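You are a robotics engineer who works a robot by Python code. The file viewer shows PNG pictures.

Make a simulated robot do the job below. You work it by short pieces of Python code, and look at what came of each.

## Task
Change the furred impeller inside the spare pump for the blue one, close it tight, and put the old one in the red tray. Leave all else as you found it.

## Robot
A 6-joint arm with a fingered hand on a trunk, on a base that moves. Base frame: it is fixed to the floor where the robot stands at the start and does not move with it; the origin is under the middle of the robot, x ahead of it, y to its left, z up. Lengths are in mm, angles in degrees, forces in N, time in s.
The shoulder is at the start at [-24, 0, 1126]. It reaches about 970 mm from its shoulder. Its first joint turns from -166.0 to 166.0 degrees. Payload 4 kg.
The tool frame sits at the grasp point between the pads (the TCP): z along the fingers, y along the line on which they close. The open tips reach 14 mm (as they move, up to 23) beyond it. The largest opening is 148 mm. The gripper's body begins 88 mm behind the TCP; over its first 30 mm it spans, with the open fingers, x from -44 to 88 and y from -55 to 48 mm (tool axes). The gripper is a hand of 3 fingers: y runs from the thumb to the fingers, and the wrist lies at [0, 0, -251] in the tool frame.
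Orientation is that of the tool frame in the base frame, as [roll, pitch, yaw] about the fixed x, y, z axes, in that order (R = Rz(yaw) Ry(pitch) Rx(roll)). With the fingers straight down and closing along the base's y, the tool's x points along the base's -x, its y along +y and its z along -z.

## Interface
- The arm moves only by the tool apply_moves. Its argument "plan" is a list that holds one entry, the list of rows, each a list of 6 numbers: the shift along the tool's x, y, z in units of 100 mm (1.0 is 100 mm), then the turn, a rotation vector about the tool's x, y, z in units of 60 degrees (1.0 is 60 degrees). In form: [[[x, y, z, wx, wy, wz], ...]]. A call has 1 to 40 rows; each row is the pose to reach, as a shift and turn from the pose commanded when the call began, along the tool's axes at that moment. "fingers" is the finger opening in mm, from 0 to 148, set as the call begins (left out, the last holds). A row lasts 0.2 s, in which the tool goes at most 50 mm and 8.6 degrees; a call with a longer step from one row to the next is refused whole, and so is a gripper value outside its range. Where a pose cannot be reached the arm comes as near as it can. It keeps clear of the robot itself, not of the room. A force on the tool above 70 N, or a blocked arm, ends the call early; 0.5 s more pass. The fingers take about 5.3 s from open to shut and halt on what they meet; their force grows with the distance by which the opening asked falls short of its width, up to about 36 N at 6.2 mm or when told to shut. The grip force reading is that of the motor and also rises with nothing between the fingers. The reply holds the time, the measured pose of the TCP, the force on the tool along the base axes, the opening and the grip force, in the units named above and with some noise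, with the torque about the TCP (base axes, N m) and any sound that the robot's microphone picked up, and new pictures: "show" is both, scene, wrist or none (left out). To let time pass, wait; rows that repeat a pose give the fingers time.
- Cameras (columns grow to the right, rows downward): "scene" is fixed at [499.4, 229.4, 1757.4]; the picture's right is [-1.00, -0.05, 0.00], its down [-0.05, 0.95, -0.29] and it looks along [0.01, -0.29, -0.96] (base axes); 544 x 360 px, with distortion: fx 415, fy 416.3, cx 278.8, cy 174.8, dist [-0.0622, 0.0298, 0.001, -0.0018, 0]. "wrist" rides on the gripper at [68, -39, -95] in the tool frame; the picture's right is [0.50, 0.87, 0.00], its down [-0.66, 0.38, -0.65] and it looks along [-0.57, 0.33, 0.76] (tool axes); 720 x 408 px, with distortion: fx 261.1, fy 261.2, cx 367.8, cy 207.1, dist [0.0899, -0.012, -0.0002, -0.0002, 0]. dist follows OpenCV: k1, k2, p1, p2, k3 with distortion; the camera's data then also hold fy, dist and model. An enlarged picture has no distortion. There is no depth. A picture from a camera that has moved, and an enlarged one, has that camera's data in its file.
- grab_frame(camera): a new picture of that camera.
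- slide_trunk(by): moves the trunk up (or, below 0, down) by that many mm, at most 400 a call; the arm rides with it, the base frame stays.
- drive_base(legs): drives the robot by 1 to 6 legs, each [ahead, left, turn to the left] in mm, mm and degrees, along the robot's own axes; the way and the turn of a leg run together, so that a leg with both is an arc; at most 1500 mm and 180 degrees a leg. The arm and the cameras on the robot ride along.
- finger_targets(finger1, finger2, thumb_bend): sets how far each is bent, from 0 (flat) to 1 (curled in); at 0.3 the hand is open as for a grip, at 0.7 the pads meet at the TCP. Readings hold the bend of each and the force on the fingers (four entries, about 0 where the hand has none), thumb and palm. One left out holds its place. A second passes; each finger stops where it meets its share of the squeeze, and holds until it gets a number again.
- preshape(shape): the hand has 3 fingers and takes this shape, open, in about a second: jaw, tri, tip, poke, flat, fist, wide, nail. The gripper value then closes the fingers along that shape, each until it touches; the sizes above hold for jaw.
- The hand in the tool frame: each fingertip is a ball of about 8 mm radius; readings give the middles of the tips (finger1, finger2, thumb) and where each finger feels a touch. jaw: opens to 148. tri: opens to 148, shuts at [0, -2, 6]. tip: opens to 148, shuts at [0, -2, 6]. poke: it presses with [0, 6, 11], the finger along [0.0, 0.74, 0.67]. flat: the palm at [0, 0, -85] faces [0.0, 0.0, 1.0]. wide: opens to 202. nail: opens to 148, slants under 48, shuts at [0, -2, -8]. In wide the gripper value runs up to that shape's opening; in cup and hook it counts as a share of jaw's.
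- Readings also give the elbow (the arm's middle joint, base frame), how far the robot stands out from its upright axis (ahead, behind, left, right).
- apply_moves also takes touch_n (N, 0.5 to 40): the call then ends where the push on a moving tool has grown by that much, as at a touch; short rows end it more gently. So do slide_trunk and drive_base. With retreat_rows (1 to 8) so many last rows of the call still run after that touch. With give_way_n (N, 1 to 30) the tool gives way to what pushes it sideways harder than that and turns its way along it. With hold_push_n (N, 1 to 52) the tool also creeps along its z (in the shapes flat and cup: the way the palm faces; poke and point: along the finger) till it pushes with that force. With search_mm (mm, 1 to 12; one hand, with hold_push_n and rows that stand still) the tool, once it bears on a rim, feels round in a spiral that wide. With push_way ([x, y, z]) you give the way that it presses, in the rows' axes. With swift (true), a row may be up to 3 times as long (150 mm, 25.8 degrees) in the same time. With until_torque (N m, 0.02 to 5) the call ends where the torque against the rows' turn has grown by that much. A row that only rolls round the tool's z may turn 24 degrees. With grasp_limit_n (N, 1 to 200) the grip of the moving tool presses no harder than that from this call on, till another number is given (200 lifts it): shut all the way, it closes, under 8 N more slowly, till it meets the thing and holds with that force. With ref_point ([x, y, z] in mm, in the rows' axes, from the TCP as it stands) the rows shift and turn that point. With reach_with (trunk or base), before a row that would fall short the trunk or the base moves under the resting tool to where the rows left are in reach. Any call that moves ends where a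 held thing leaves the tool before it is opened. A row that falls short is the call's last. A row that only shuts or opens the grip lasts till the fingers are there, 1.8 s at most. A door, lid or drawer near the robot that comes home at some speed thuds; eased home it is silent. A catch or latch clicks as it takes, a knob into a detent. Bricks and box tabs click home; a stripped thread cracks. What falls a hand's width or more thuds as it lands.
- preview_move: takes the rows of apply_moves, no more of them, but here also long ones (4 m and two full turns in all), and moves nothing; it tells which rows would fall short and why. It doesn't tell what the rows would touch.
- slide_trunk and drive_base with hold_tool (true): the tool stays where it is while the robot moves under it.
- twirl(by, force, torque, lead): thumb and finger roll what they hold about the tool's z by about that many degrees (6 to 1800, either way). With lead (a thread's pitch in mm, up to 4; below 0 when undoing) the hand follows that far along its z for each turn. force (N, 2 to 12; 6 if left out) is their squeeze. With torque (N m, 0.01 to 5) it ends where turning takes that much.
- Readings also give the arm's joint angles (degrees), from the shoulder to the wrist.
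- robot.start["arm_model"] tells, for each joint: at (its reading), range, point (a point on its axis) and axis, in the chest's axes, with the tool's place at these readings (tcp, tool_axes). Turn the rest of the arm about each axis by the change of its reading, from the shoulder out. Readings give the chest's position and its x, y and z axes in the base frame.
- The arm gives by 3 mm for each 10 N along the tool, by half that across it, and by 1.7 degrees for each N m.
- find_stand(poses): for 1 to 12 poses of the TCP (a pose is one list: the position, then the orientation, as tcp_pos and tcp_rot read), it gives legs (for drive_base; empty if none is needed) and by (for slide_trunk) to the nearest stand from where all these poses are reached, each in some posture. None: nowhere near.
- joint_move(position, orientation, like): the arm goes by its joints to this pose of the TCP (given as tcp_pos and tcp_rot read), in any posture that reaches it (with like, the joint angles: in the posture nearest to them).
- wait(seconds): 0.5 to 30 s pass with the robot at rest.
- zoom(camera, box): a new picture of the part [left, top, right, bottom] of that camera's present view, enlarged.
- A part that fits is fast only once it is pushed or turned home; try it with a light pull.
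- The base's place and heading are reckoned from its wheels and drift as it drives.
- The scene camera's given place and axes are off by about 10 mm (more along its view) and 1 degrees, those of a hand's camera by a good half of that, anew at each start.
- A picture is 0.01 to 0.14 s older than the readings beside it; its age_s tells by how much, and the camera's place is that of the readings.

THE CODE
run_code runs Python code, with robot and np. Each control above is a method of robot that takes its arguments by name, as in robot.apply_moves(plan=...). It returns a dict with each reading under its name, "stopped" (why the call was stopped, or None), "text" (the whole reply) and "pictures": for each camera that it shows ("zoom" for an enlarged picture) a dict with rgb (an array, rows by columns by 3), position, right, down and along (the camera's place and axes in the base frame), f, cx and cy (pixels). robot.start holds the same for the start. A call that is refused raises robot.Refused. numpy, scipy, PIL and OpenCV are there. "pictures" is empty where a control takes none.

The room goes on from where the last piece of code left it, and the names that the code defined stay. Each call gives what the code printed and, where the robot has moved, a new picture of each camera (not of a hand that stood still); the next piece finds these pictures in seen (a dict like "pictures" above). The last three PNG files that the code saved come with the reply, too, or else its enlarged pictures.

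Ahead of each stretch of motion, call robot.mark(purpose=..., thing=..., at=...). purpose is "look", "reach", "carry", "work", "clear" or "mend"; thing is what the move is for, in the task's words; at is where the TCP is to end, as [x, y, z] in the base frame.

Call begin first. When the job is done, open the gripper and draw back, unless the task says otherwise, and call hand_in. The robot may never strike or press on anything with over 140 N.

Request:
begin()

```text
The code runs in /workdir/runs/start0.
time_s: 0.0
tcp_pos: [362.6, -194.1, 1155.5]
tcp_rot: [180.0, 0.0, -180.0]
ft_force: [-0.4, 0.0, 0.2]
torque: [-0.01, 0.03, -0.02]
gripper_width: 147.9
grasp_force: 0.0
shape: jaw
bend: [0.3, 0.3, 0.3]
finger forces: [0.0, 0.0, 0.1, 0.0, 0.0, 0.0]
fingertips: [[70.6, 41.1, 6.1], [-71.2, 41.1, 6.1], [-0.6, -82.6, 5.5]]
joint angles: [29.3, 2.3, 0.0, 101.1, 4.0, 69.9, -120.5]
elbow: [69.1, -29.5, 1489.1]
trunk travel left (down, up): [-275.0, 41.0]
robot x, y, heading: [-1.7, 2.1, -0.1]
stands out: [446.0, 278.0, 329.0, 286.0]
chest position: [-54.1, 1.3, 1130.0]
chest axes: [[0.9913, 0.0, -0.1317], [0.0, 1.0, 0.0], [0.1317, 0.0, 0.9913]]
at 0 s; pictures: scene, wrist
```

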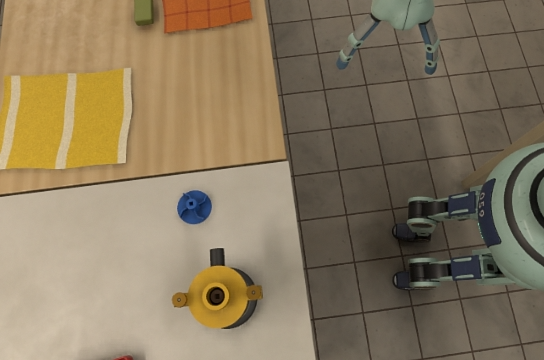

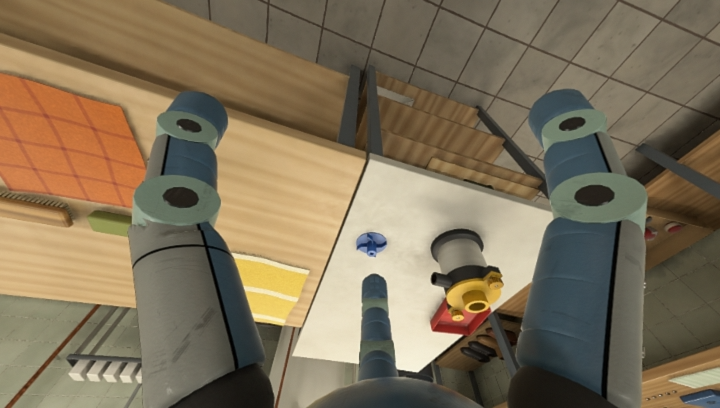

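```python
from PIL import Image
import json
print({k:v for k,v in robot.start.items() if k not in('pictures',)})
for k,p in robot.start['pictures'].items():
    print(k,{a:b for a,b in p.items() if a!='rgb'})
z1=robot.zoom(camera='scene',box=[160,240,280,340])
z2=robot.zoom(camera='wrist',box=[410,215,530,345])
z3=robot.zoom(camera='scene',box=[165,180,225,235])
for i,z in enumerate([z1,z2,z3]):
    p=z['pictures']['zoom']; print({a:b for a,b in p.items() if a!='rgb'},p['rgb'].shape)
    Image.fromarray(p['rgb']).save(f'z{i}.png')
```

```text
{'stopped': None, 'text': 'time_s: 0.0\ntcp_pos: [362.6, -194.1, 1155.5]\ntcp_rot: [180.0, 0.0, -180.0]\nft_force: [-0.4, 0.0, 0.2]\ntorque: [-0.01, 0.03, -0.02]\ngripper_width: 147.9\ngrasp_force: 0.0\nshape: jaw\nbend: [0.3, 0.3, 0.3]\nfinger forces: [0.0, 0.0, 0.1, 0.0, 0.0, 0.0]\nfingertips: [[70.6, 41.1, 6.1], [-71.2, 41.1, 6.1], [-0.6, -82.6, 5.5]]\njoint angles: [29.3, 2.3, 0.0, 101.1, 4.0, 69.9, -120.5]\nelbow: [69.1, -29.5, 1489.1]\ntrunk travel left (down, up): [-275.0, 41.0]\nrobot x, y, heading: [-1.7, 2.1, -0.1]\nstands out: [446.0, 278.0, 329.0, 286.0]\nchest position: [-54.1, 1.3, 1130.0]\nchest axes: [[0.9913, 0.0, -0.1317], [0.0, 1.0, 0.0], [0.1317, 0.0, 0.9913]]', 'time_s': 0.0, 'tcp_pos': [362.6, -194.1, 1155.5], 'tcp_rot': [180.0, 0.0, -180.0], 'ft_force': [-0.4, 0.0, 0.2], 'torque': [-0.01, 0.03, -0.02], 'gripper_width': 147.9, 'grasp_force': 0.0, 'shape': 'jaw', 'bend': [0.3, 0.3, 0.3], 'finger forces': [0.0, 0.0, 0.1, 0.0, 0.0, 0.0], 'fingertips': [[70.6, 41.1, 6.1], [-71.2, 41.1, 6.1], [-0.6, -82.6, 5.5]], 'joint angles': [29.3, 2.3, 0.0, 101.1, 4.0, 69.9, -120.5], 'elbow': [69.1, -29.5, 1489.1], 'trunk travel left (down, up)': [-275.0, 41.0], 'robot x, y, heading': [-1.7, 2.1, -0.1], 'stands out': [446.0, 278.0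, 329.0, 286.0], 'chest position': [-54.1, 1.3, 1130.0], 'chest axes': [[0.9913, 0.0, -0.1317], [0.0, 1.0, 0.0], [0.1317, 0.0, 0.9913]], 'arm_model': {'at': [29.34, 2.34, 0.0, 101.14, 3.95, 69.93, -120.49], 'range': [[-164.0, 164.0], [-84.0, 118.0], [0.0, 0.0], [2.0, 147.0], [-164.0, 164.0], [-115.0, 115.0], [-172.0, 172.0]], 'point': [[30.0, 0.0, -167.5], [30.0, 0.0, 0.0], [34.0, -2.2, 112.2], [76.4, -26.1, 372.5], [177.9, -83.1, 383.7], [377.1, -195.1, 328.9], [386.4, -195.1, 259.5]], 'axis': [[0.0, 0.0, -1.0], [0.49, 0.8717, 0.0], [0.0, 0.0, 0.0], [0.49, 0.8717, 0.0], [0.8477, -0.4765, -0.2331], [0.5029, 0.8618, 0.067], [0.1322, -0.0001, -0.9912]], 'slides': [False, False, False, False, False, False, False], 'tcp': [410.3, -195.1, 80.5], 'tool_axes': [[-0.9912, 0.0, -0.1322], [0.0, 1.0, -0.0001], [0.1322, -0.0001, -0.9912]]}}
scene {'position': array([ 499.4,  229.4, 1757.4]), 'right': array([-0.9988, -0.0486,  0.    ]), 'down': array([-0.0464,  0.9548, -0.2935]), 'along': array([ 0.0143, -0.2932, -0.956 ]), 'f': 415.0, 'cx': 278.8, 'cy': 174.8, 'fy': 416.3, 'dist': array([-0.0622,  0.0298,  0.001 , -0.0018,  0.    ]), 'model': 'radial', 'age_s': 0.103}
wrist {'position': array([ 296. , -233.3, 1250.4]), 'right': array([-5.005e-01,  8.657e-01, -5.000e-04]), 'down': array([0.6541, 0.3785, 0.655 ]), 'along': array([ 0.5672,  0.3275, -0.7556]), 'f': 261.1, 'cx': 367.8, 'cy': 207.1, 'fy': 261.2, 'dist': array([ 0.0899, -0.012 , -0.0002, -0.0002,  0.    ]), 'model': 'radial', 'age_s': 0.092}
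{'position': array([ 499.4,  229.4, 1757.4]), 'right': array([-0.9988, -0.0486,  0.    ]), 'down': array([-0.0464,  0.9548, -0.2935]), 'along': array([ 0.0143, -0.2932, -0.956 ]), 'f': 1465.7, 'cx': 481.4, 'cy': -229.9, 'age_s': 0.103} (358, 544, 3)
{'position': array([ 296. , -233.3, 1250.4]), 'right': array([-5.005e-01,  8.657e-01, -5.000e-04]), 'down': array([0.6541, 0.3785, 0.655 ]), 'along': array([ 0.5672,  0.3275, -0.7556]), 'f': 846.9, 'cx': 37.8, 'cy': -24.9, 'age_s': 0.092} (411, 720, 3)
{'position': array([ 499.4,  229.4, 1757.4]), 'right': array([-0.9988, -0.0486,  0.    ]), 'down': array([-0.0464,  0.9548, -0.2935]), 'along': array([ 0.0143, -0.2932, -0.956 ]), 'f': 2702.5, 'cx': 819.2, 'cy': -33.9, 'age_s': 0.103} (358, 544, 3)
at 0 s; pictures: z0.png, z1.png, z2.png
```

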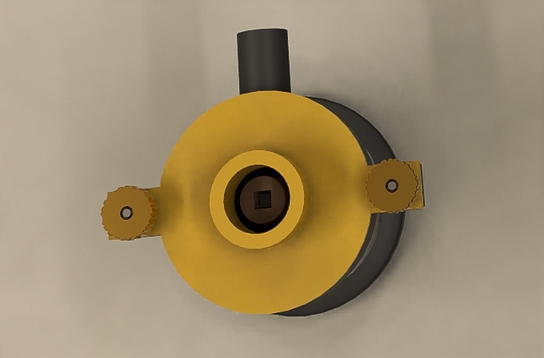

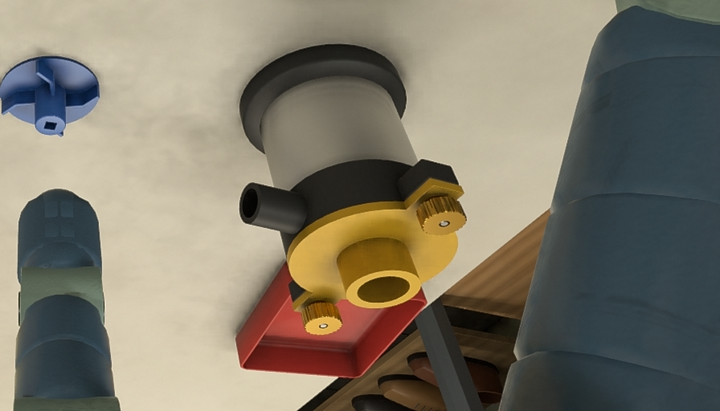

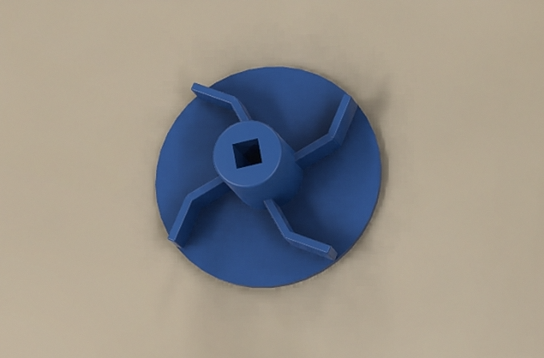

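```python
import cv2
from scipy.spatial.transform import Rotation as Rot
def ray(p,u,v):
    if 'dist' in p:
        K=np.array([[p['f'],0,p['cx']],[0,p.get('fy',p['f']),p['cy']],[0,0,1]])
        x,y=cv2.undistortPoints(np.array([[[u,v]]],float),K,np.array(p['dist'],float))[0,0]
    else:
        x,y=(u-p['cx'])/p['f'],(v-p['cy'])/p['f']
    d=np.array(p['right'])*x+np.array(p['down'])*y+np.array(p['along'])
    return np.array(p['position'],float),d/np.linalg.norm(d)
def atz(p,u,v,z):
    o,d=ray(p,u,v); return o+d*(z-o[2])/d[2]
def tri(*obs):
    A=np.zeros((3,3));b=np.zeros(3);rs=[]
    for p,u,v in obs:
        o,d=ray(p,u,v);M=np.eye(3)-np.outer(d,d);A+=M;b+=M@o;rs.append((o,M))
    X=np.linalg.solve(A,b)
    return X.round(1),[round(float(np.linalg.norm(M@(X-o))),1) for o,M in rs]
def proj(p,X):
    d=np.array(X,float)-p['position']
    c=np.array([d@p['right'],d@p['down'],d@p['along']])
    if 'dist' in p:
        K=np.array([[p['f'],0,p['cx']],[0,p.get('fy',p['f']),p['cy']],[0,0,1]])
        return cv2.projectPoints(c[None],np.zeros(3),np.zeros(3),K,np.array(p['dist'],float))[0][0,0]
    return np.array([p['cx']+p['f']*c[0]/c[2],p['cy']+p['f']*c[1]/c[2]])
def zoom(cam,box,name=None,up=1):
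    p=robot.zoom(camera=cam,box=[int(b) for b in box])['pictures']['zoom']
    if name:
        im=Image.fromarray(p['rgb'])
        if up!=1: im=im.resize((im.width*up,im.height*up),Image.LANCZOS)
        im.save(name)
    return p
S0=z1['pictures']['zoom'];W0=z2['pictures']['zoom'];S1=z3['pictures']['zoom']
print('near stud',tri((S0,391,185),(W0,444,224)))
print('far stud',tri((S0,126,212),(W0,323,325)))
print('tube top',tri((S0,257,199),(W0,383,289)))
print('blue hub',tri((S1,247,153),(W0,50,126)))
W1=zoom('wrist',[440,262,510,326],'a.png',2)
W2=zoom('wrist',[345,225,400,265],'b.png',2)
S2=zoom('scene',[196,282,236,310],'c.png',2)
```

```text
near stud (array([555.2, 209.8, 960.4]), [8.8, 8.8])
far stud (array([689.1, 231. , 960.9]), [5.7, 5.7])
tube top (array([622. , 220.7, 968.1]), [7.3, 7.3])
blue hub (array([710.7,  23.5, 852.5]), [6.6, 6.6])
at 0 s; pictures: a.png, b.png, c.png
```

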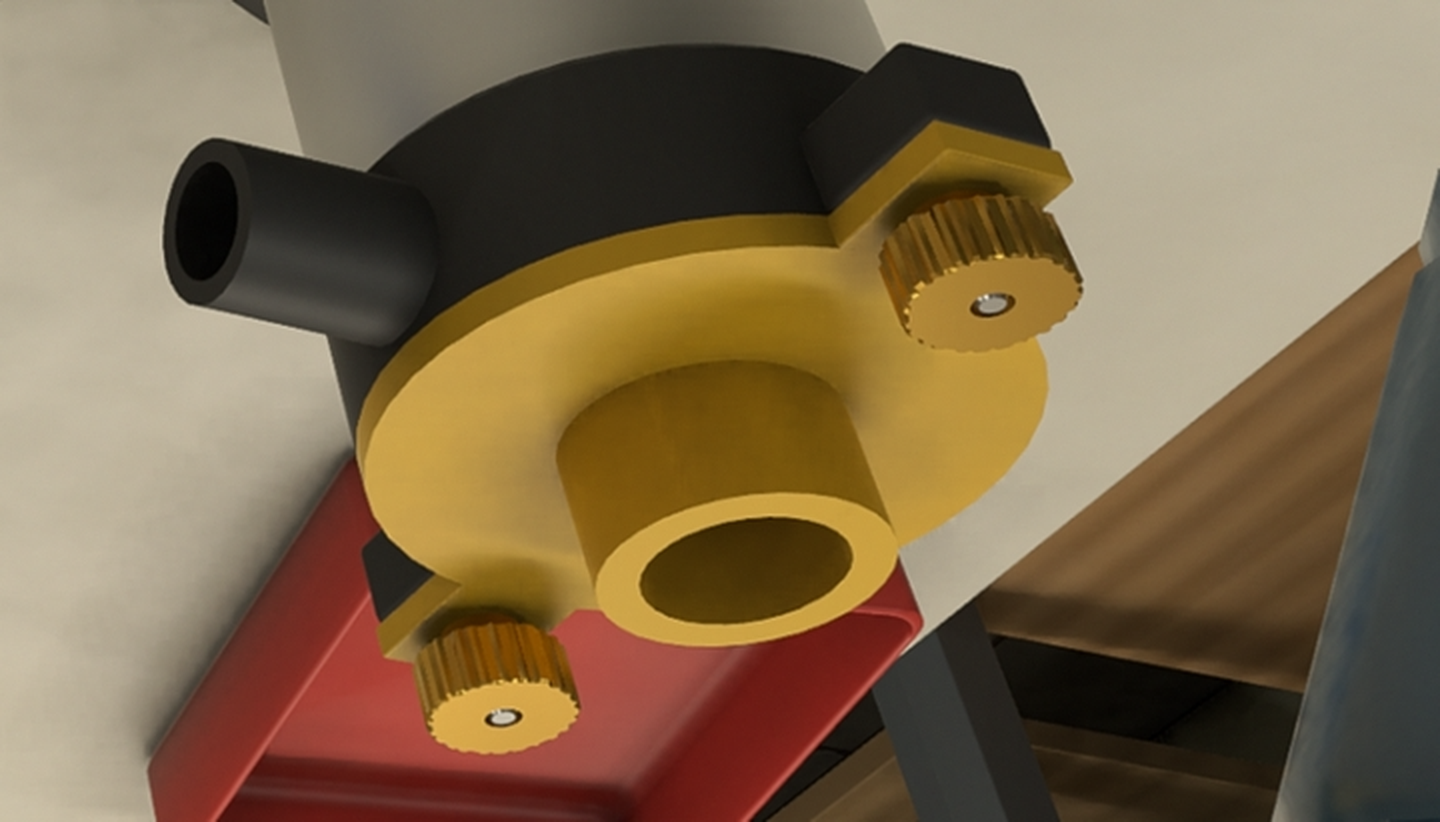

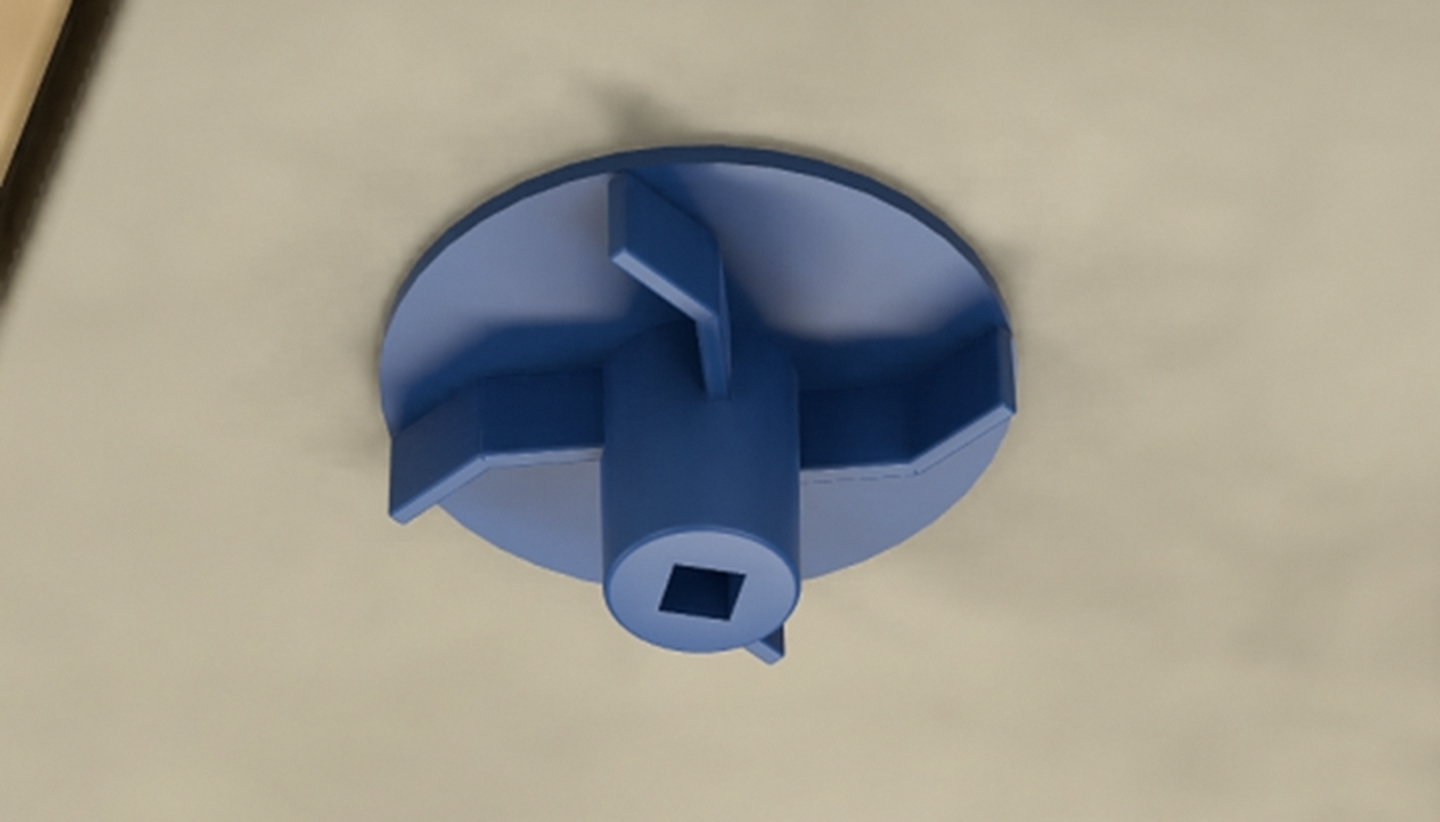

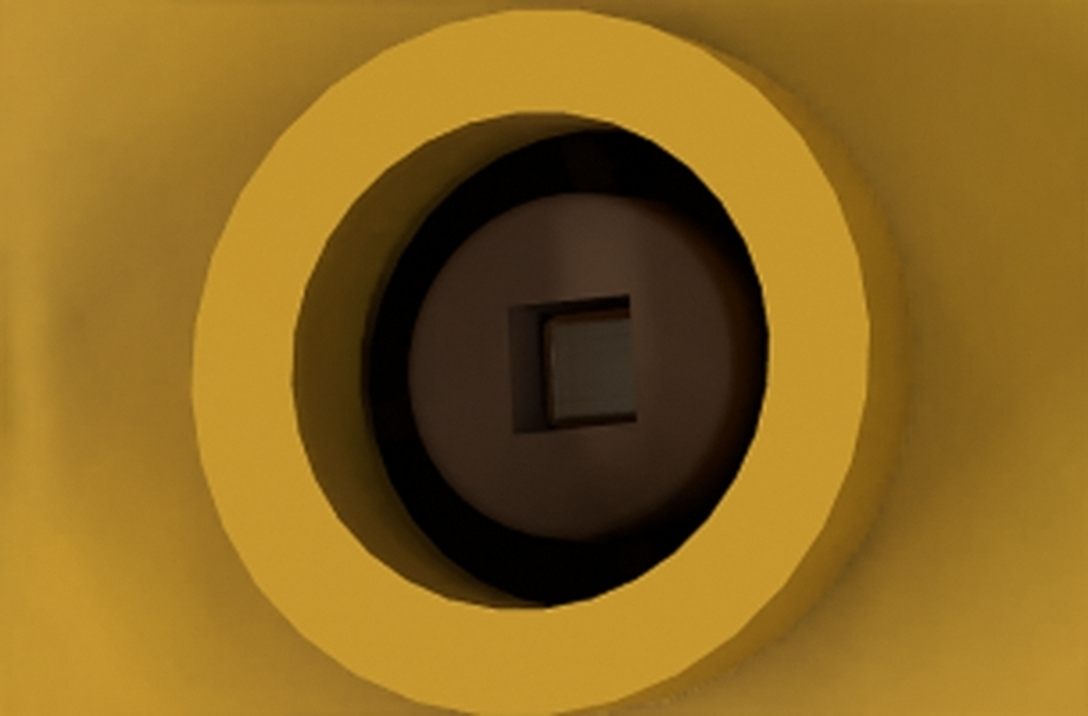

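```python
W3=zoom('wrist',[270,130,570,400],'a.png',2)
S3=zoom('scene',[0,0,544,360],'b.png',2)
W4=zoom('wrist',[0,0,720,408],'c.png',2)
```

```text
at 0 s; pictures: a.png, b.png, c.png
```

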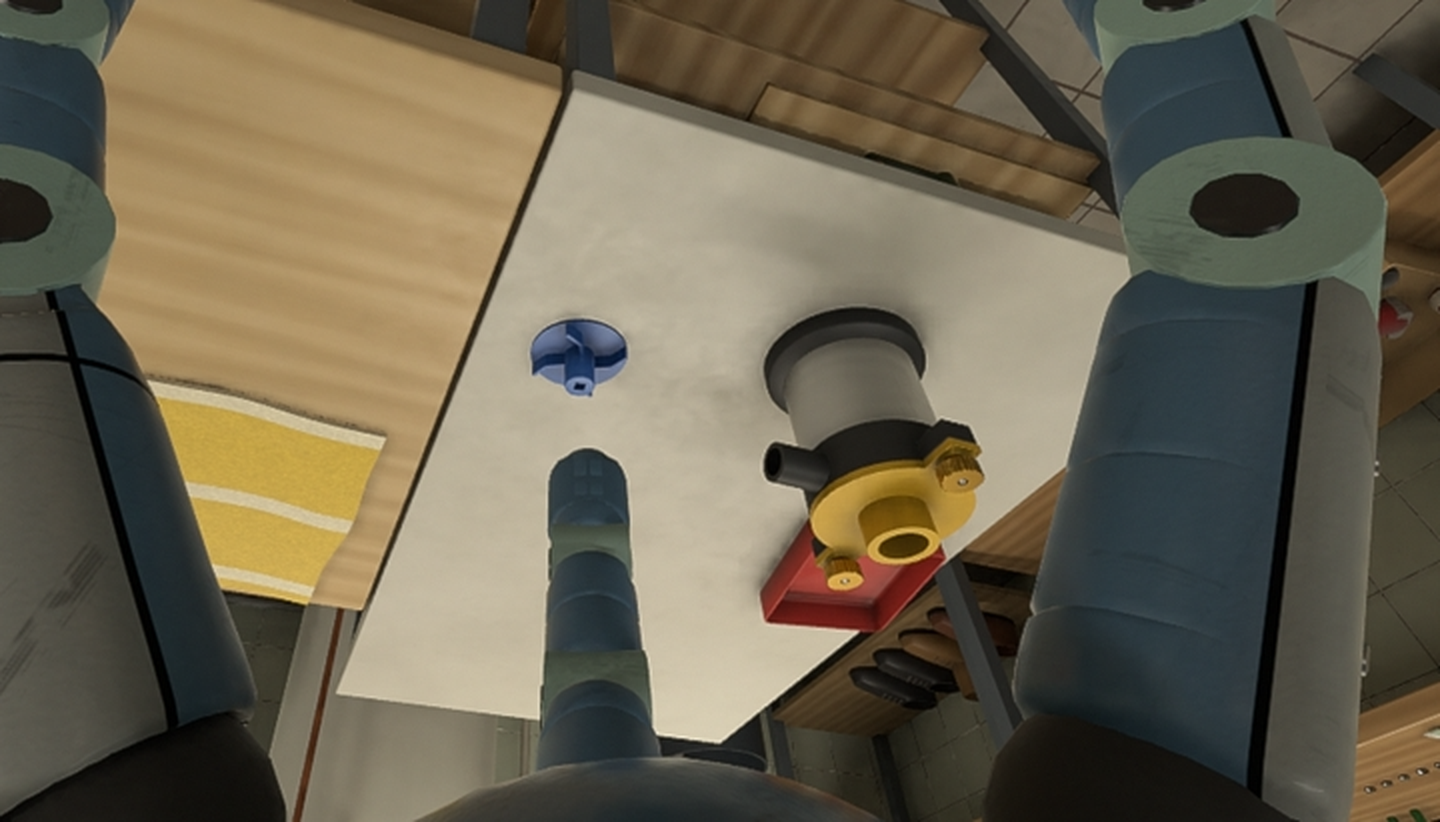

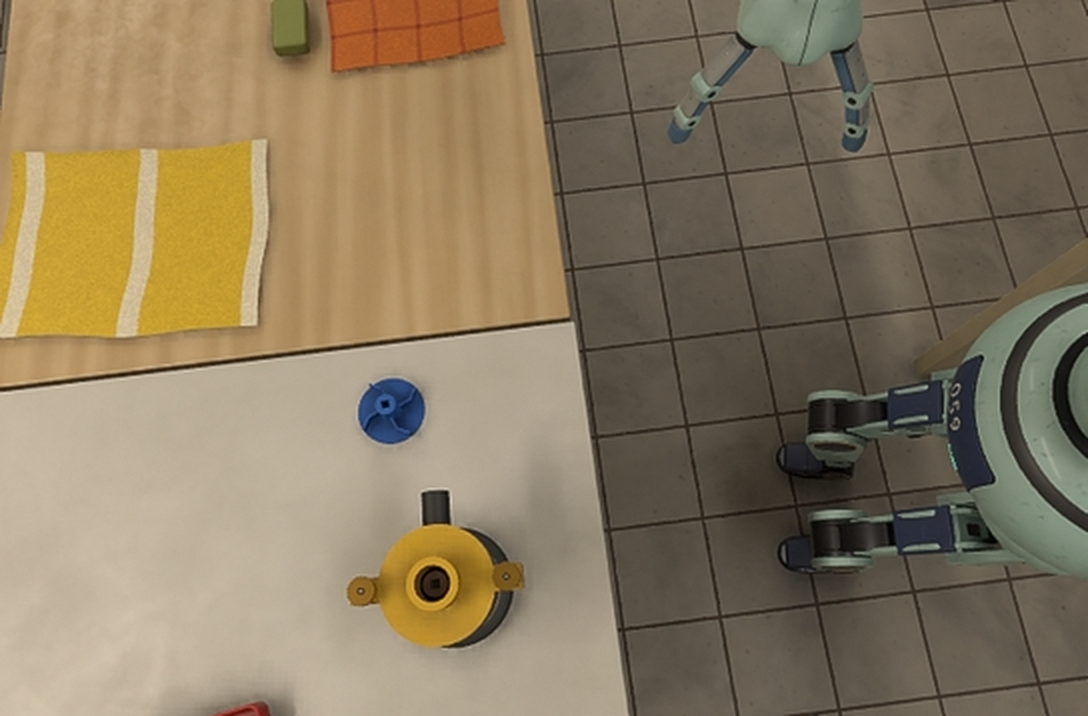

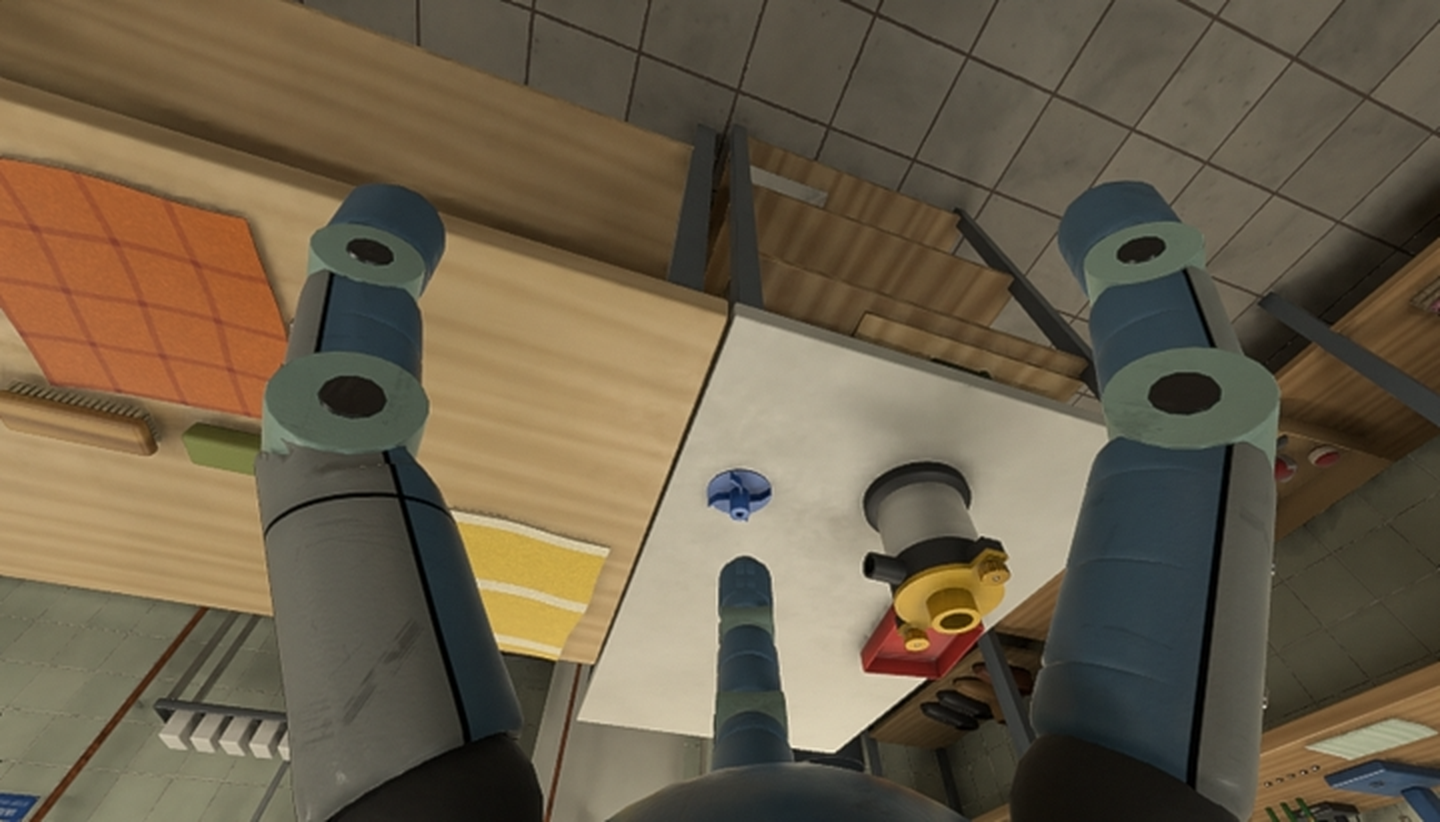

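```python
print('table corner',tri((S3,572/2,322/2),(W3,575/2,88/2)))
print('blue disc',tri((S1,268,176),(W2,698/2,372/2)))
zt=818
for uv in [(765,622),(878,630),(945,555)]:
    print('tray rim',atz(W3,uv[0]/2,uv[1]/2,zt+30))
print('tray corner scene',atz(S3,265/2,702/2,zt+30))
for uv in [(575,88),(1125,280),(338,693),(720,742)]:
    print('table',atz(W3,uv[0]/2,uv[1]/2,zt))
for uv in [(572,322),(630,715),(525,0)]:
    print('table edge S',atz(S3,uv[0]/2,uv[1]/2,zt))
print('toe',atz(S3,778/2,458/2,30),'knee',atz(S3,808/2,412/2,450))
poses=[[555,210,955,180,0,180],[689,231,955,180,0,180],[622,220,1040,180,0,180],[711,23,840,180,0,180],[880,470,850,180,0,180]]
print(robot.find_stand(poses=poses)['text'])
print(robot.find_stand(poses=poses[:4])['text'])
```

```text
table corner (array([502.2, -98.7, 823.7]), [9.8, 9.8])
blue disc (array([710.3,  23.9, 819.1]), [7.0, 7.0])
tray rim [963.4037307  399.15193804 848.        ]
tray rim [916.59151593 518.5737748  848.        ]
tray rim [763.52681662 458.43481344 848.        ]
tray corner scene [796.5385111  349.95077673 848.        ]
table [ 513.68984816 -102.28865136  818.        ]
table [450.99312098 322.99049811 818.        ]
table [1461.35064233   88.75830539  818.        ]
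table [1353.69759284  637.65465427  818.        ]
table edge S [494.65743252 -94.00284087 818.        ]
table edge S [413.65423585 347.67698636 818.        ]
table edge S [ 581.18310491 -569.83322235  818.        ]
toe [ 33.85374007 -77.24660751  30.        ] knee [ 94.81100215 -81.9934545  450.        ]
legs: None
by: None
legs: [[225.0, 0.0, 0.0]]
by: 0.0
at 0 s; pictures: scene, wrist
```

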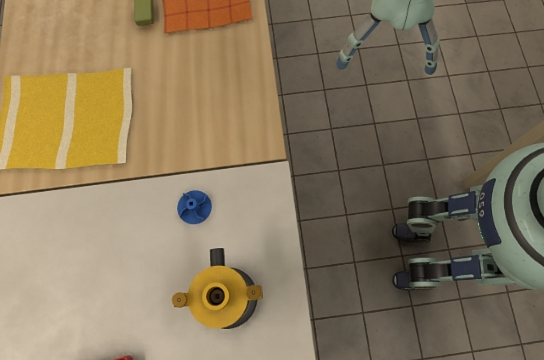

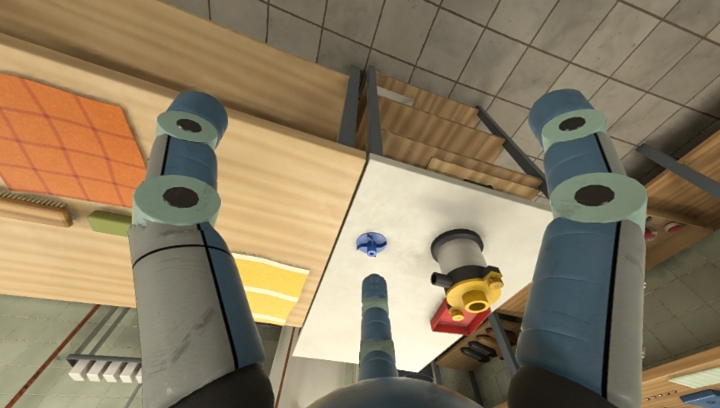

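```python
print('shelf leg',atz(W4,1265/2,298/2,0),'table legs',atz(W4,738/2,128/2,0),atz(W4,960/2,212/2,0))
for z in (750,850,950): print('chest front',atz(S3,948/2,425/2,z))
S4=zoom('scene',[370,110,544,330],'a.png',2)
for ps in ([[555,210,955,180,0,180],[711,23,840,180,0,180],[840,420,860,180,0,180]],[[840,420,860,180,0,180]]):
    print(robot.find_stand(poses=ps)['text'])
```

```text
shelf leg [ 214.75850785 1277.31506402    0.        ] table legs [544.639889   -74.49350297   0.        ] [441.90968369 449.85758005   0.        ]
chest front [ 10.3941718   -2.24454956 750.        ]
chest front [ 58.93554844  20.7497476  850.        ]
chest front [107.47692507  43.74404476 950.        ]
legs: None
by: None
legs: [[450.0, 750.0, 0.0]]
by: 0.0
at 0 s; pictures: scene, wrist, a.png
```

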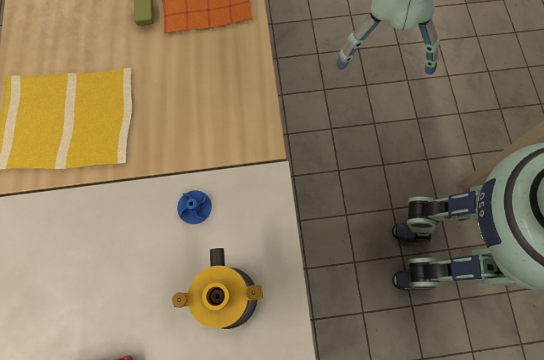

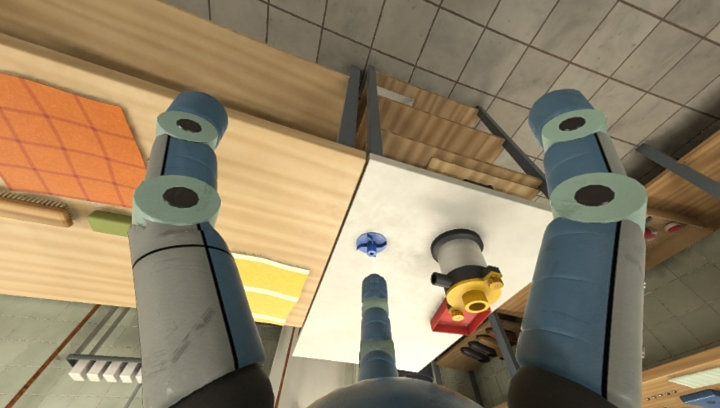

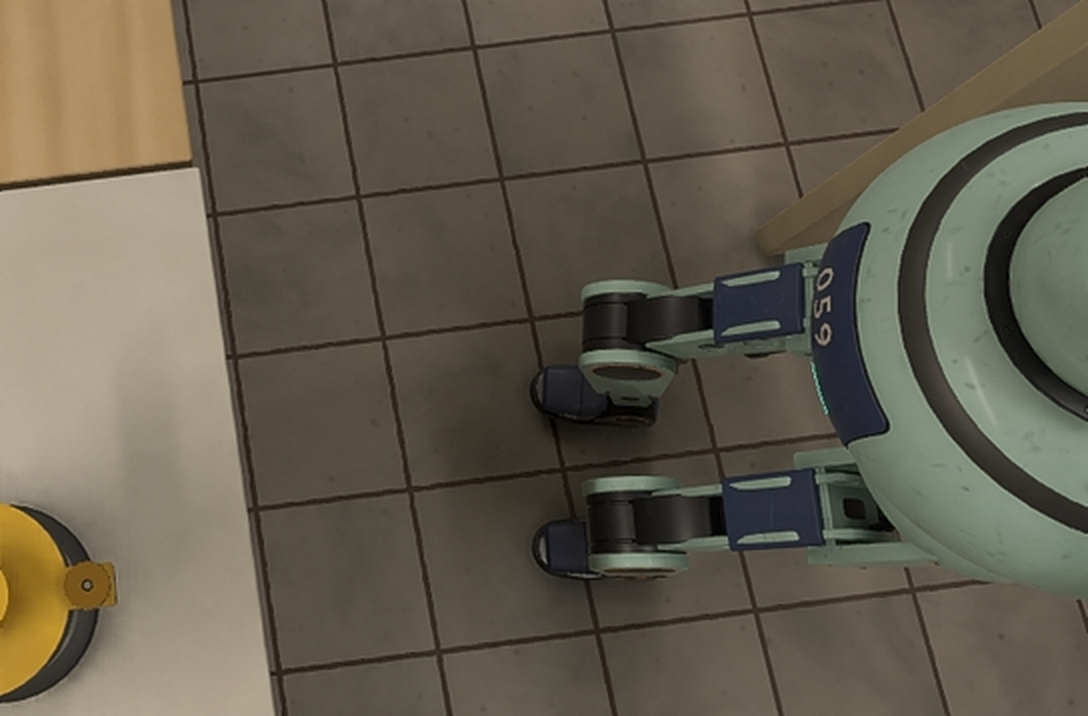

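```python
robot.mark(purpose='reach',thing='spare pump',at=[602,87,1155])
r=robot.drive_base(legs=[[231,194,10]])
print(r['text'])
for k,p in r['pictures'].items(): print(k,{a:b for a,b in p.items() if a!='rgb'})
```

```text
time_s: 6.9
tcp_pos: [586.1, 53.0, 1155.0]
tcp_rot: [-180.0, -0.1, -171.0]
ft_force: [0.1, 1.4, -0.5]
torque: [0.0, 0.05, -0.02]
gripper_width: 147.9
grasp_force: 0.0
shape: jaw
bend: [0.3, 0.3, 0.3]
finger forces: [0.0, 0.0, 0.0, 0.0, 0.0, 0.1]
fingertips: [[70.6, 41.1, 6.1], [-71.2, 41.1, 6.1], [-0.6, -82.6, 5.5]]
joint angles: [29.3, 2.3, 0.0, 101.1, 4.0, 69.9, -120.5]
elbow: [272.0, 174.7, 1490.6]
trunk travel left (down, up): [-275.0, 41.0]
robot x, y, heading: [198.1, 188.9, 9.2]
stands out: [446.0, 278.0, 329.0, 286.0]
chest position: [143.1, 180.8, 1130.0]
chest axes: [[0.9789, 0.1559, -0.1317], [-0.1573, 0.9876, 0.0], [0.1301, 0.0207, 0.9913]]
stops so far: 1
stopped in leg 1: the robot was blocked (the scanner: something stands in the base's way); the commanded pose is now the measured one
scene {'position': array([ 499.4,  229.4, 1757.4]), 'right': array([-0.9988, -0.0486,  0.    ]), 'down': array([-0.0464,  0.9548, -0.2935]), 'along': array([ 0.0143, -0.2932, -0.956 ]), 'f': 415.0, 'cx': 278.8, 'cy': 174.8, 'fy': 416.3, 'dist': array([-0.0622,  0.0298,  0.001 , -0.0018,  0.    ]), 'model': 'radial', 'age_s': 0.113}
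at 7 s; pictures: scene, wrist
```

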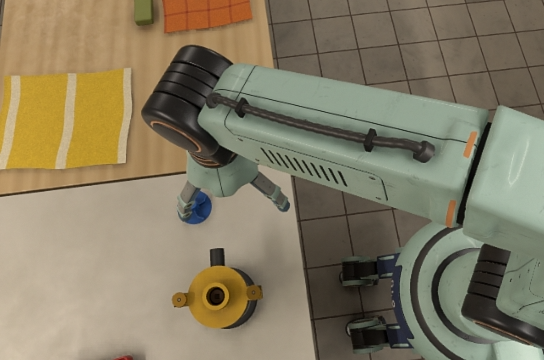

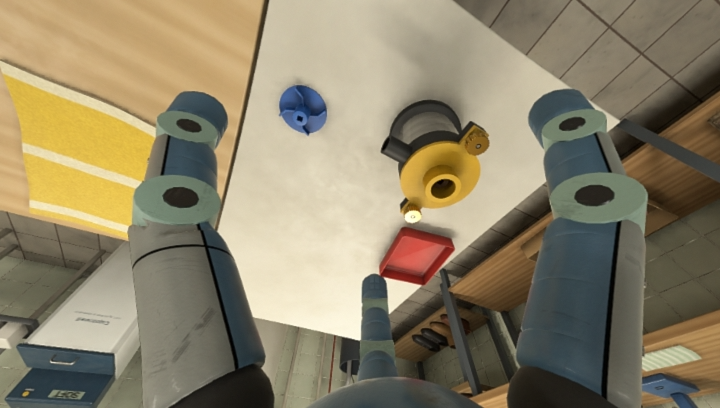

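```python
def zat(cam,uv,name=None,w=None,up=1):
    W,H=(720,408) if cam=='wrist' else (544,360)
    w=w or W/6; h=w*H/W
    l=min(max(uv[0]-w/2,0),W-w);t=min(max(uv[1]-h/2,0),H-h)
    return zoom(cam,[l,t,l+w,t+h],name,up)
V1=dict(r=r,full=seen['wrist'])
V1['near']=zat('wrist',(478,143),w=70)
V1['far']=zat('wrist',(413,213),w=70)
V1['blue']=zat('wrist',(302,110),w=100)
V1['tray']=zat('wrist',(417,255),w=120)
V1['pump']=zat('wrist',(435,160),'b.png',w=240,up=2)
def tile(ps,name,cols=2):
    ims=[p['rgb'] for p in ps];H=max(i.shape[0] for i in ims);W=max(i.shape[1] for i in ims)
    H=420 if H<=420 else H
    rows=(len(ims)+cols-1)//cols
    out=np.zeros((rows*H,cols*W,3),np.uint8)
    for i,m in enumerate(ims): out[(i//cols)*H:(i//cols)*H+m.shape[0],(i%cols)*W:(i%cols)*W+m.shape[1]]=m
    Image.fromarray(out).save(name); print('tile',W,H,[i.shape for i in ims])
tile([V1[k] for k in('near','far','blue','tray')],'a.png')
for k in ('full','near','far'): print({a:b for a,b in V1[k].items() if a!='rgb'})
```

```text
tile 720 420 [(411, 720, 3), (411, 720, 3), (411, 720, 3), (411, 720, 3)]
{'position': array([ 525.4,    3.6, 1250.4]), 'right': array([-0.6296,  0.7769, -0.0011]), 'down': array([0.5868, 0.4765, 0.6546]), 'along': array([ 0.5091,  0.4115, -0.7559]), 'f': 261.1, 'cx': 367.8, 'cy': 207.1, 'fy': 261.2, 'dist': array([ 0.0899, -0.012 , -0.0002, -0.0002,  0.    ]), 'model': 'radial', 'age_s': 0.101}
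{'position': array([ 525.4,    3.6, 1250.4]), 'right': array([-0.6296,  0.7769, -0.0011]), 'down': array([0.5868, 0.4765, 0.6546]), 'along': array([ 0.5091,  0.4115, -0.7559]), 'f': 2761.2, 'cx': -778.7, 'cy': 875.1, 'age_s': 0.101}
{'position': array([ 525.4,    3.6, 1250.4]), 'right': array([-0.6296,  0.7769, -0.0011]), 'down': array([0.5868, 0.4765, 0.6546]), 'along': array([ 0.5091,  0.4115, -0.7559]), 'f': 2709.6, 'cx': -106.1, 'cy': 149.4, 'age_s': 0.101}
at 7 s; pictures: b.png, a.png
```

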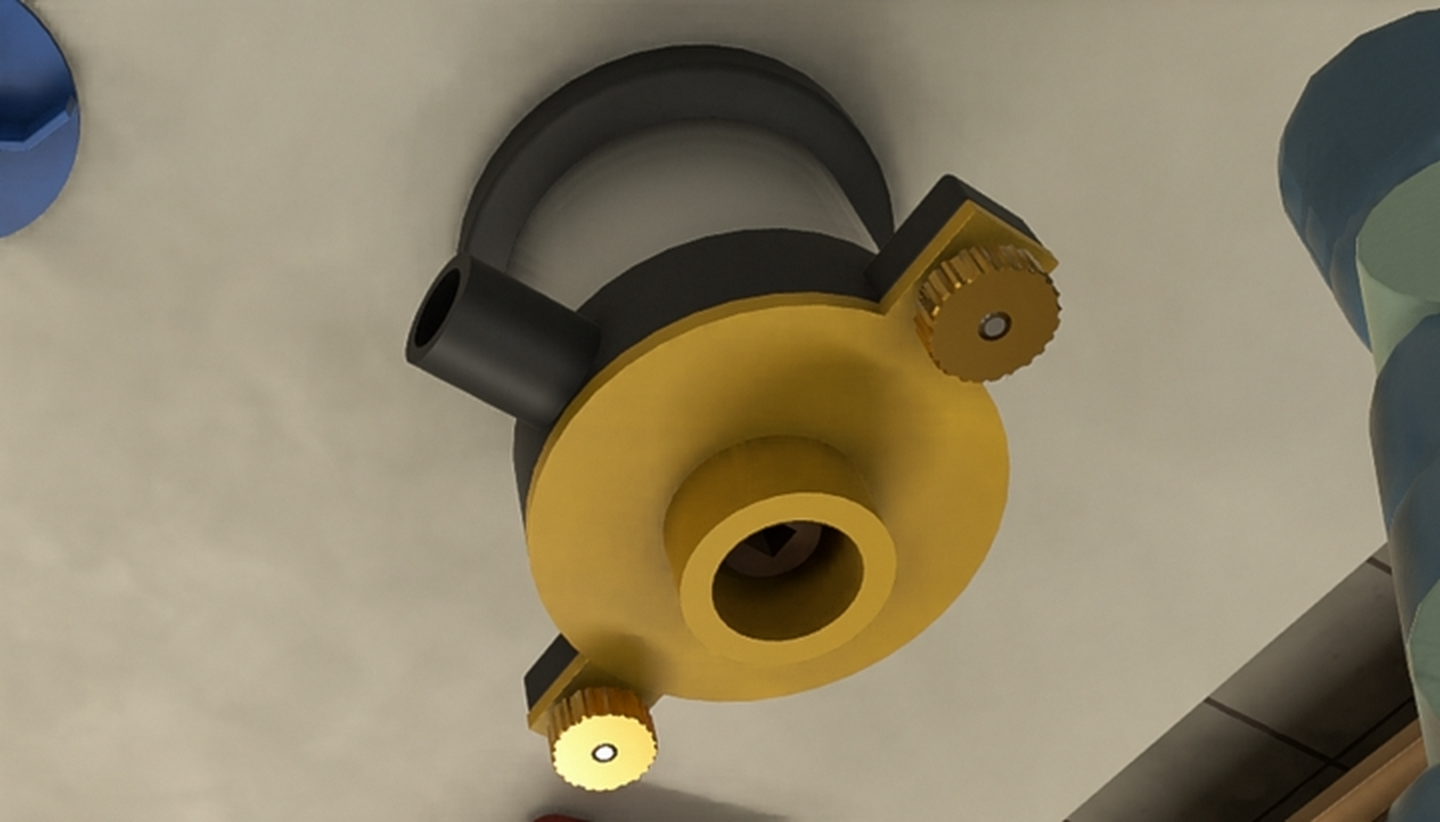

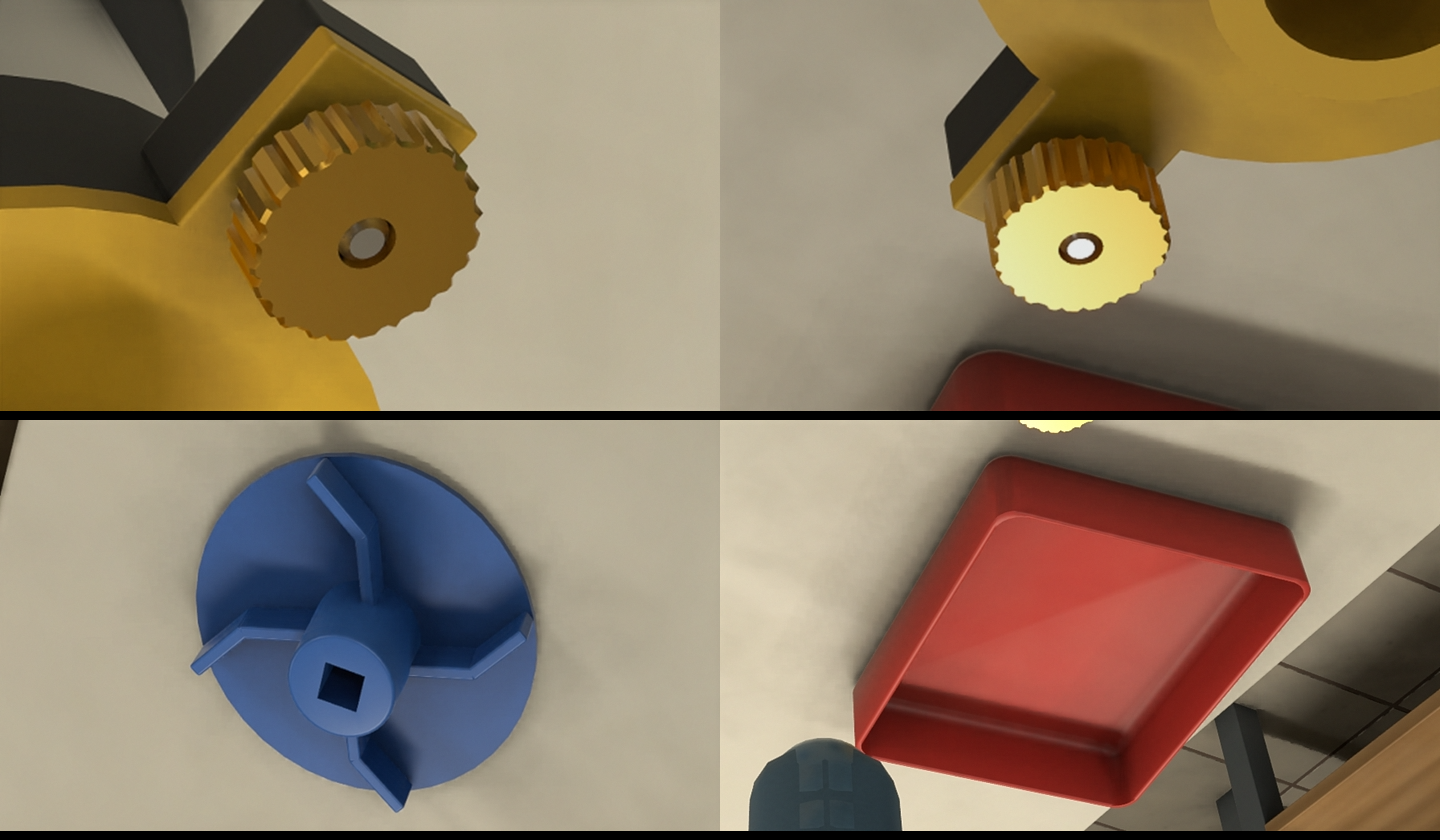

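```python
OBS=[]  # (point name, picture, u, v, camera kind)
def add(n,p,u,v,kind='w'): OBS.append((n,{k:v_ for k,v_ in p.items() if k!='rgb'},u,v,kind))
add('near',V1['near'],366.7,242.7);add('far',V1['far'],1081-720,248.5);add('blue',V1['blue'],341.3,686.7-420);add('tube',V1['pump'],788/2,580/2)
add('near',S0,391,185.5,'s');add('far',S0,126,212.5,'s');add('blue',S1,247,153.5,'s');add('tube',S0,257,199,'s')
for n in('near','far','blue','tube'):
    print(n,tri(*[(p,u,v) for m,p,u,v,k in OBS if m==n]))
print(tri((V1['near'],366.7,242.7),(W1,992/2,304/2)),tri((V1['far'],361,248.5),(W1,503/2,717/2)),tri((V1['blue'],341.3,266.7),(W2,702/2,592/2)))
for uv in [(1000,510),(1313,588),(1128,808),(856,752)]: print('tray',atz(V1['tray'],uv[0]-720,uv[1]-420,848))
robot.mark(purpose='reach',thing='near cover nut of the spare pump',at=[555,210,958])
r=robot.preshape(shape='tip');print(r['text'])
```

```text
near (array([555.9, 213.4, 946.5]), [7.6, 7.6])
far (array([690.8, 232.5, 954.3]), [5.3, 5.3])
blue (array([706.3,  28.1, 868.9]), [5.7, 5.7])
tube (array([623.4, 222.8, 958.4]), [6.4, 6.4])
(array([561.2, 202.4, 962.6]), [0.4, 0.4]) (array([689.5, 222.6, 965.6]), [0.1, 0.1]) (array([723. ,  25.1, 846. ]), [0.9, 0.9])
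tray [812.18772206 337.5490812  848.        ]
tray [767.47563716 462.74402957 848.        ]
tray [917.37669925 519.42241884 848.        ]
tray [962.00541791 396.07392284 848.        ]
time_s: 7.8
tcp_pos: [586.1, 53.0, 1155.0]
tcp_rot: [-180.0, -0.1, -171.0]
ft_force: [0.0, -0.1, -0.8]
torque: [-0.02, 0.04, 0.04]
gripper_width: 147.9
grasp_force: 0.1
shape: tip
bend: [0.3, 0.3, 0.3]
finger forces: [0.1, 0.0, 0.0, 0.0, 0.0, 0.0]
fingertips: [[70.6, 41.1, 6.1], [-71.2, 41.1, 6.1], [-0.6, -82.6, 5.5]]
joint angles: [29.3, 2.3, 0.0, 101.1, 4.0, 69.9, -120.5]
elbow: [272.0, 174.7, 1490.6]
trunk travel left (down, up): [-275.0, 41.0]
robot x, y, heading: [198.1, 188.9, 9.2]
stands out: [446.0, 278.0, 329.0, 286.0]
chest position: [143.1, 180.8, 1130.0]
chest axes: [[0.9789, 0.1559, -0.1317], [-0.1573, 0.9876, 0.0], [0.1301, 0.0207, 0.9913]]
stops so far: 1
at 8 s; pictures: scene, wrist
```

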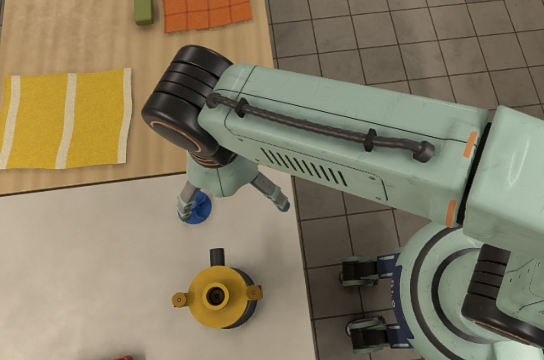

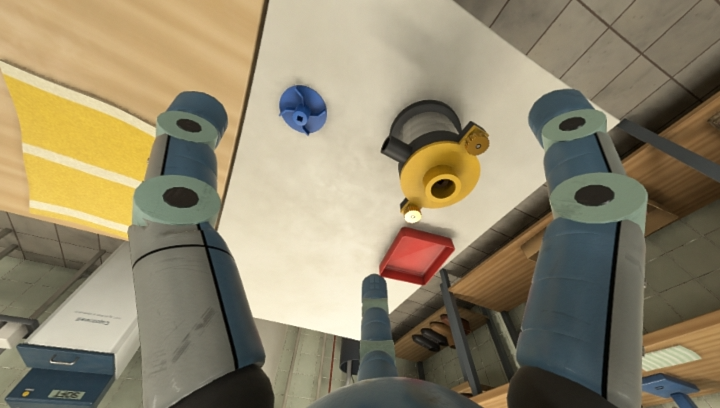

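```python
R0=np.diag([-1.,1,-1])
def Rpsi(psi,lean=None):
    R=Rot.from_euler('z',psi,degrees=True).as_matrix()@R0
    if lean is not None: R=Rot.from_rotvec(np.radians(lean)).as_matrix()@R
    return R
def Rof(r): return Rot.from_euler('xyz',r['tcp_rot'],degrees=True).as_matrix()
def psiof(R):
    M=R@R0.T; return np.degrees(np.arctan2(M[1,0],M[0,0]))
class ST: pass
st=ST(); st.p=np.array(r['tcp_pos']); st.R=Rof(r); st.r=r
def sync(r): st.p=np.array(r['tcp_pos'],float); st.R=Rof(r); st.r=r
def rows_of(poses):
    return [[*(st.R.T@(np.array(p,float)-st.p)/100),*(np.degrees(Rot.from_matrix(st.R.T@R).as_rotvec())/60)] for p,R in poses]
def brief(r):
    keys=['time_s','tcp_pos','tcp_rot','ft_force','torque','gripper_width','grasp_force','bend','finger forces','fingertips','joint angles']
    print(' | '.join(f"{k}: {r[k]}" for k in keys if k in r),'| psi',round(psiof(Rof(r)),1))
    skip=keys+['shape','elbow','trunk travel','robot x','stands out','chest','stops so far']
    for l in r['text'].split('\n'):
        if not any(l.startswith(k) for k in skip): print('   >>',l)
def run(poses,quiet=False,**kw):
    rows=[[float(x) for x in q] for q in rows_of(poses)]
    r=robot.apply_moves(plan=[rows],**kw)
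    st.r=r
    if r['stopped'] or any(k in kw for k in('hold_push_n','give_way_n')): sync(r)
    else: st.p=np.array(poses[-1][0],float); st.R=poses[-1][1]
    if not quiet: brief(r)
    return r
def path(wps,R=None,v=40,w=7.5,rad=40,rspan=(0,1),acc=14):
    # rounded polyline from the commanded pose; v mm per row, w deg per row
    P=[st.p]+[np.array(q,float) for q in wps]; R=st.R if R is None else R
    pts=[P[0]]
    for i in range(1,len(P)-1):
        a,b=P[i-1]-P[i],P[i+1]-P[i];la,lb=np.linalg.norm(a),np.linalg.norm(b)
        rr=rad[i-1] if hasattr(rad,'__len__') else rad
        A=P[i]+a/la*min(rr,la*(1 if i==1 else .5));B=P[i]+b/lb*min(rr,lb*(1 if i==len(P)-2 else .5))
        for t in np.linspace(0,1,15): pts.append((1-t)**2*A+2*t*(1-t)*P[i]+t*t*B)
    pts.append(P[-1]);pts=np.array(pts)
    s=np.r_[0,np.cumsum(np.linalg.norm(np.diff(pts,axis=0),axis=1)+1e-9)];L=s[-1]
    rv=Rot.from_matrix(st.R.T@R).as_rotvec();ang=np.degrees(np.linalg.norm(rv))
    for n in range(1,41):
        k=np.arange(n); ramp=max(1,min(3,(n+1)//2)); vel=np.minimum(np.minimum(k+1,n-k),ramp).astype(float)
        u=np.cumsum(vel)/vel.sum(); ur=np.clip((u-rspan[0])/(rspan[1]-rspan[0]),0,1)
        if np.diff(np.r_[0,u]).max()*L<=v and np.diff(np.r_[0,ur]).max()*ang<=w: break
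    return [(np.array([np.interp(a*L,s,pts[:,j]) for j in range(3)]),st.R@Rot.from_rotvec(rv*b).as_matrix()) for a,b in zip(u,ur)]
def prev(poses): print(robot.preview_move(plan=[[[float(x) for x in q] for q in rows_of(poses)]])['text'])
ps=path([[560,204,1100],[560,204,1020]],Rpsi(-81),rad=70)
print(len(ps));prev(ps)
r=run(ps,fingers=56)
```

```text
15
every row is in reach
fingertips at the last pose, as now bent (base frame): [[590.0, 281.0, 1015.0], [613.0, 140.0, 1015.0], [480.0, 191.0, 1014.0]]
time_s: 11.0 | tcp_pos: [561.3, 203.4, 1021.7] | tcp_rot: [-179.9, 0.1, 99.1] | ft_force: [0.5, -0.7, 0.0] | torque: [0.0, 0.03, 0.01] | gripper_width: 54.9 | grasp_force: 0.1 | bend: [0.55, 0.55, 0.55] | finger forces: [0.1, 0.1, 0.1, 0.0, 0.0, 0.0] | fingertips: [[31.1, 18.1, 5.5], [-30.2, 18.5, 5.7], [0.1, -36.6, 6.2]] | joint angles: [6.6, 4.2, 0.0, 122.3, 1.1, 46.0, -7.4] | psi -80.9
   >> joints allow a turn about the tool's z of: [180.0, -160.0]
at 11 s; pictures: scene, wrist
```

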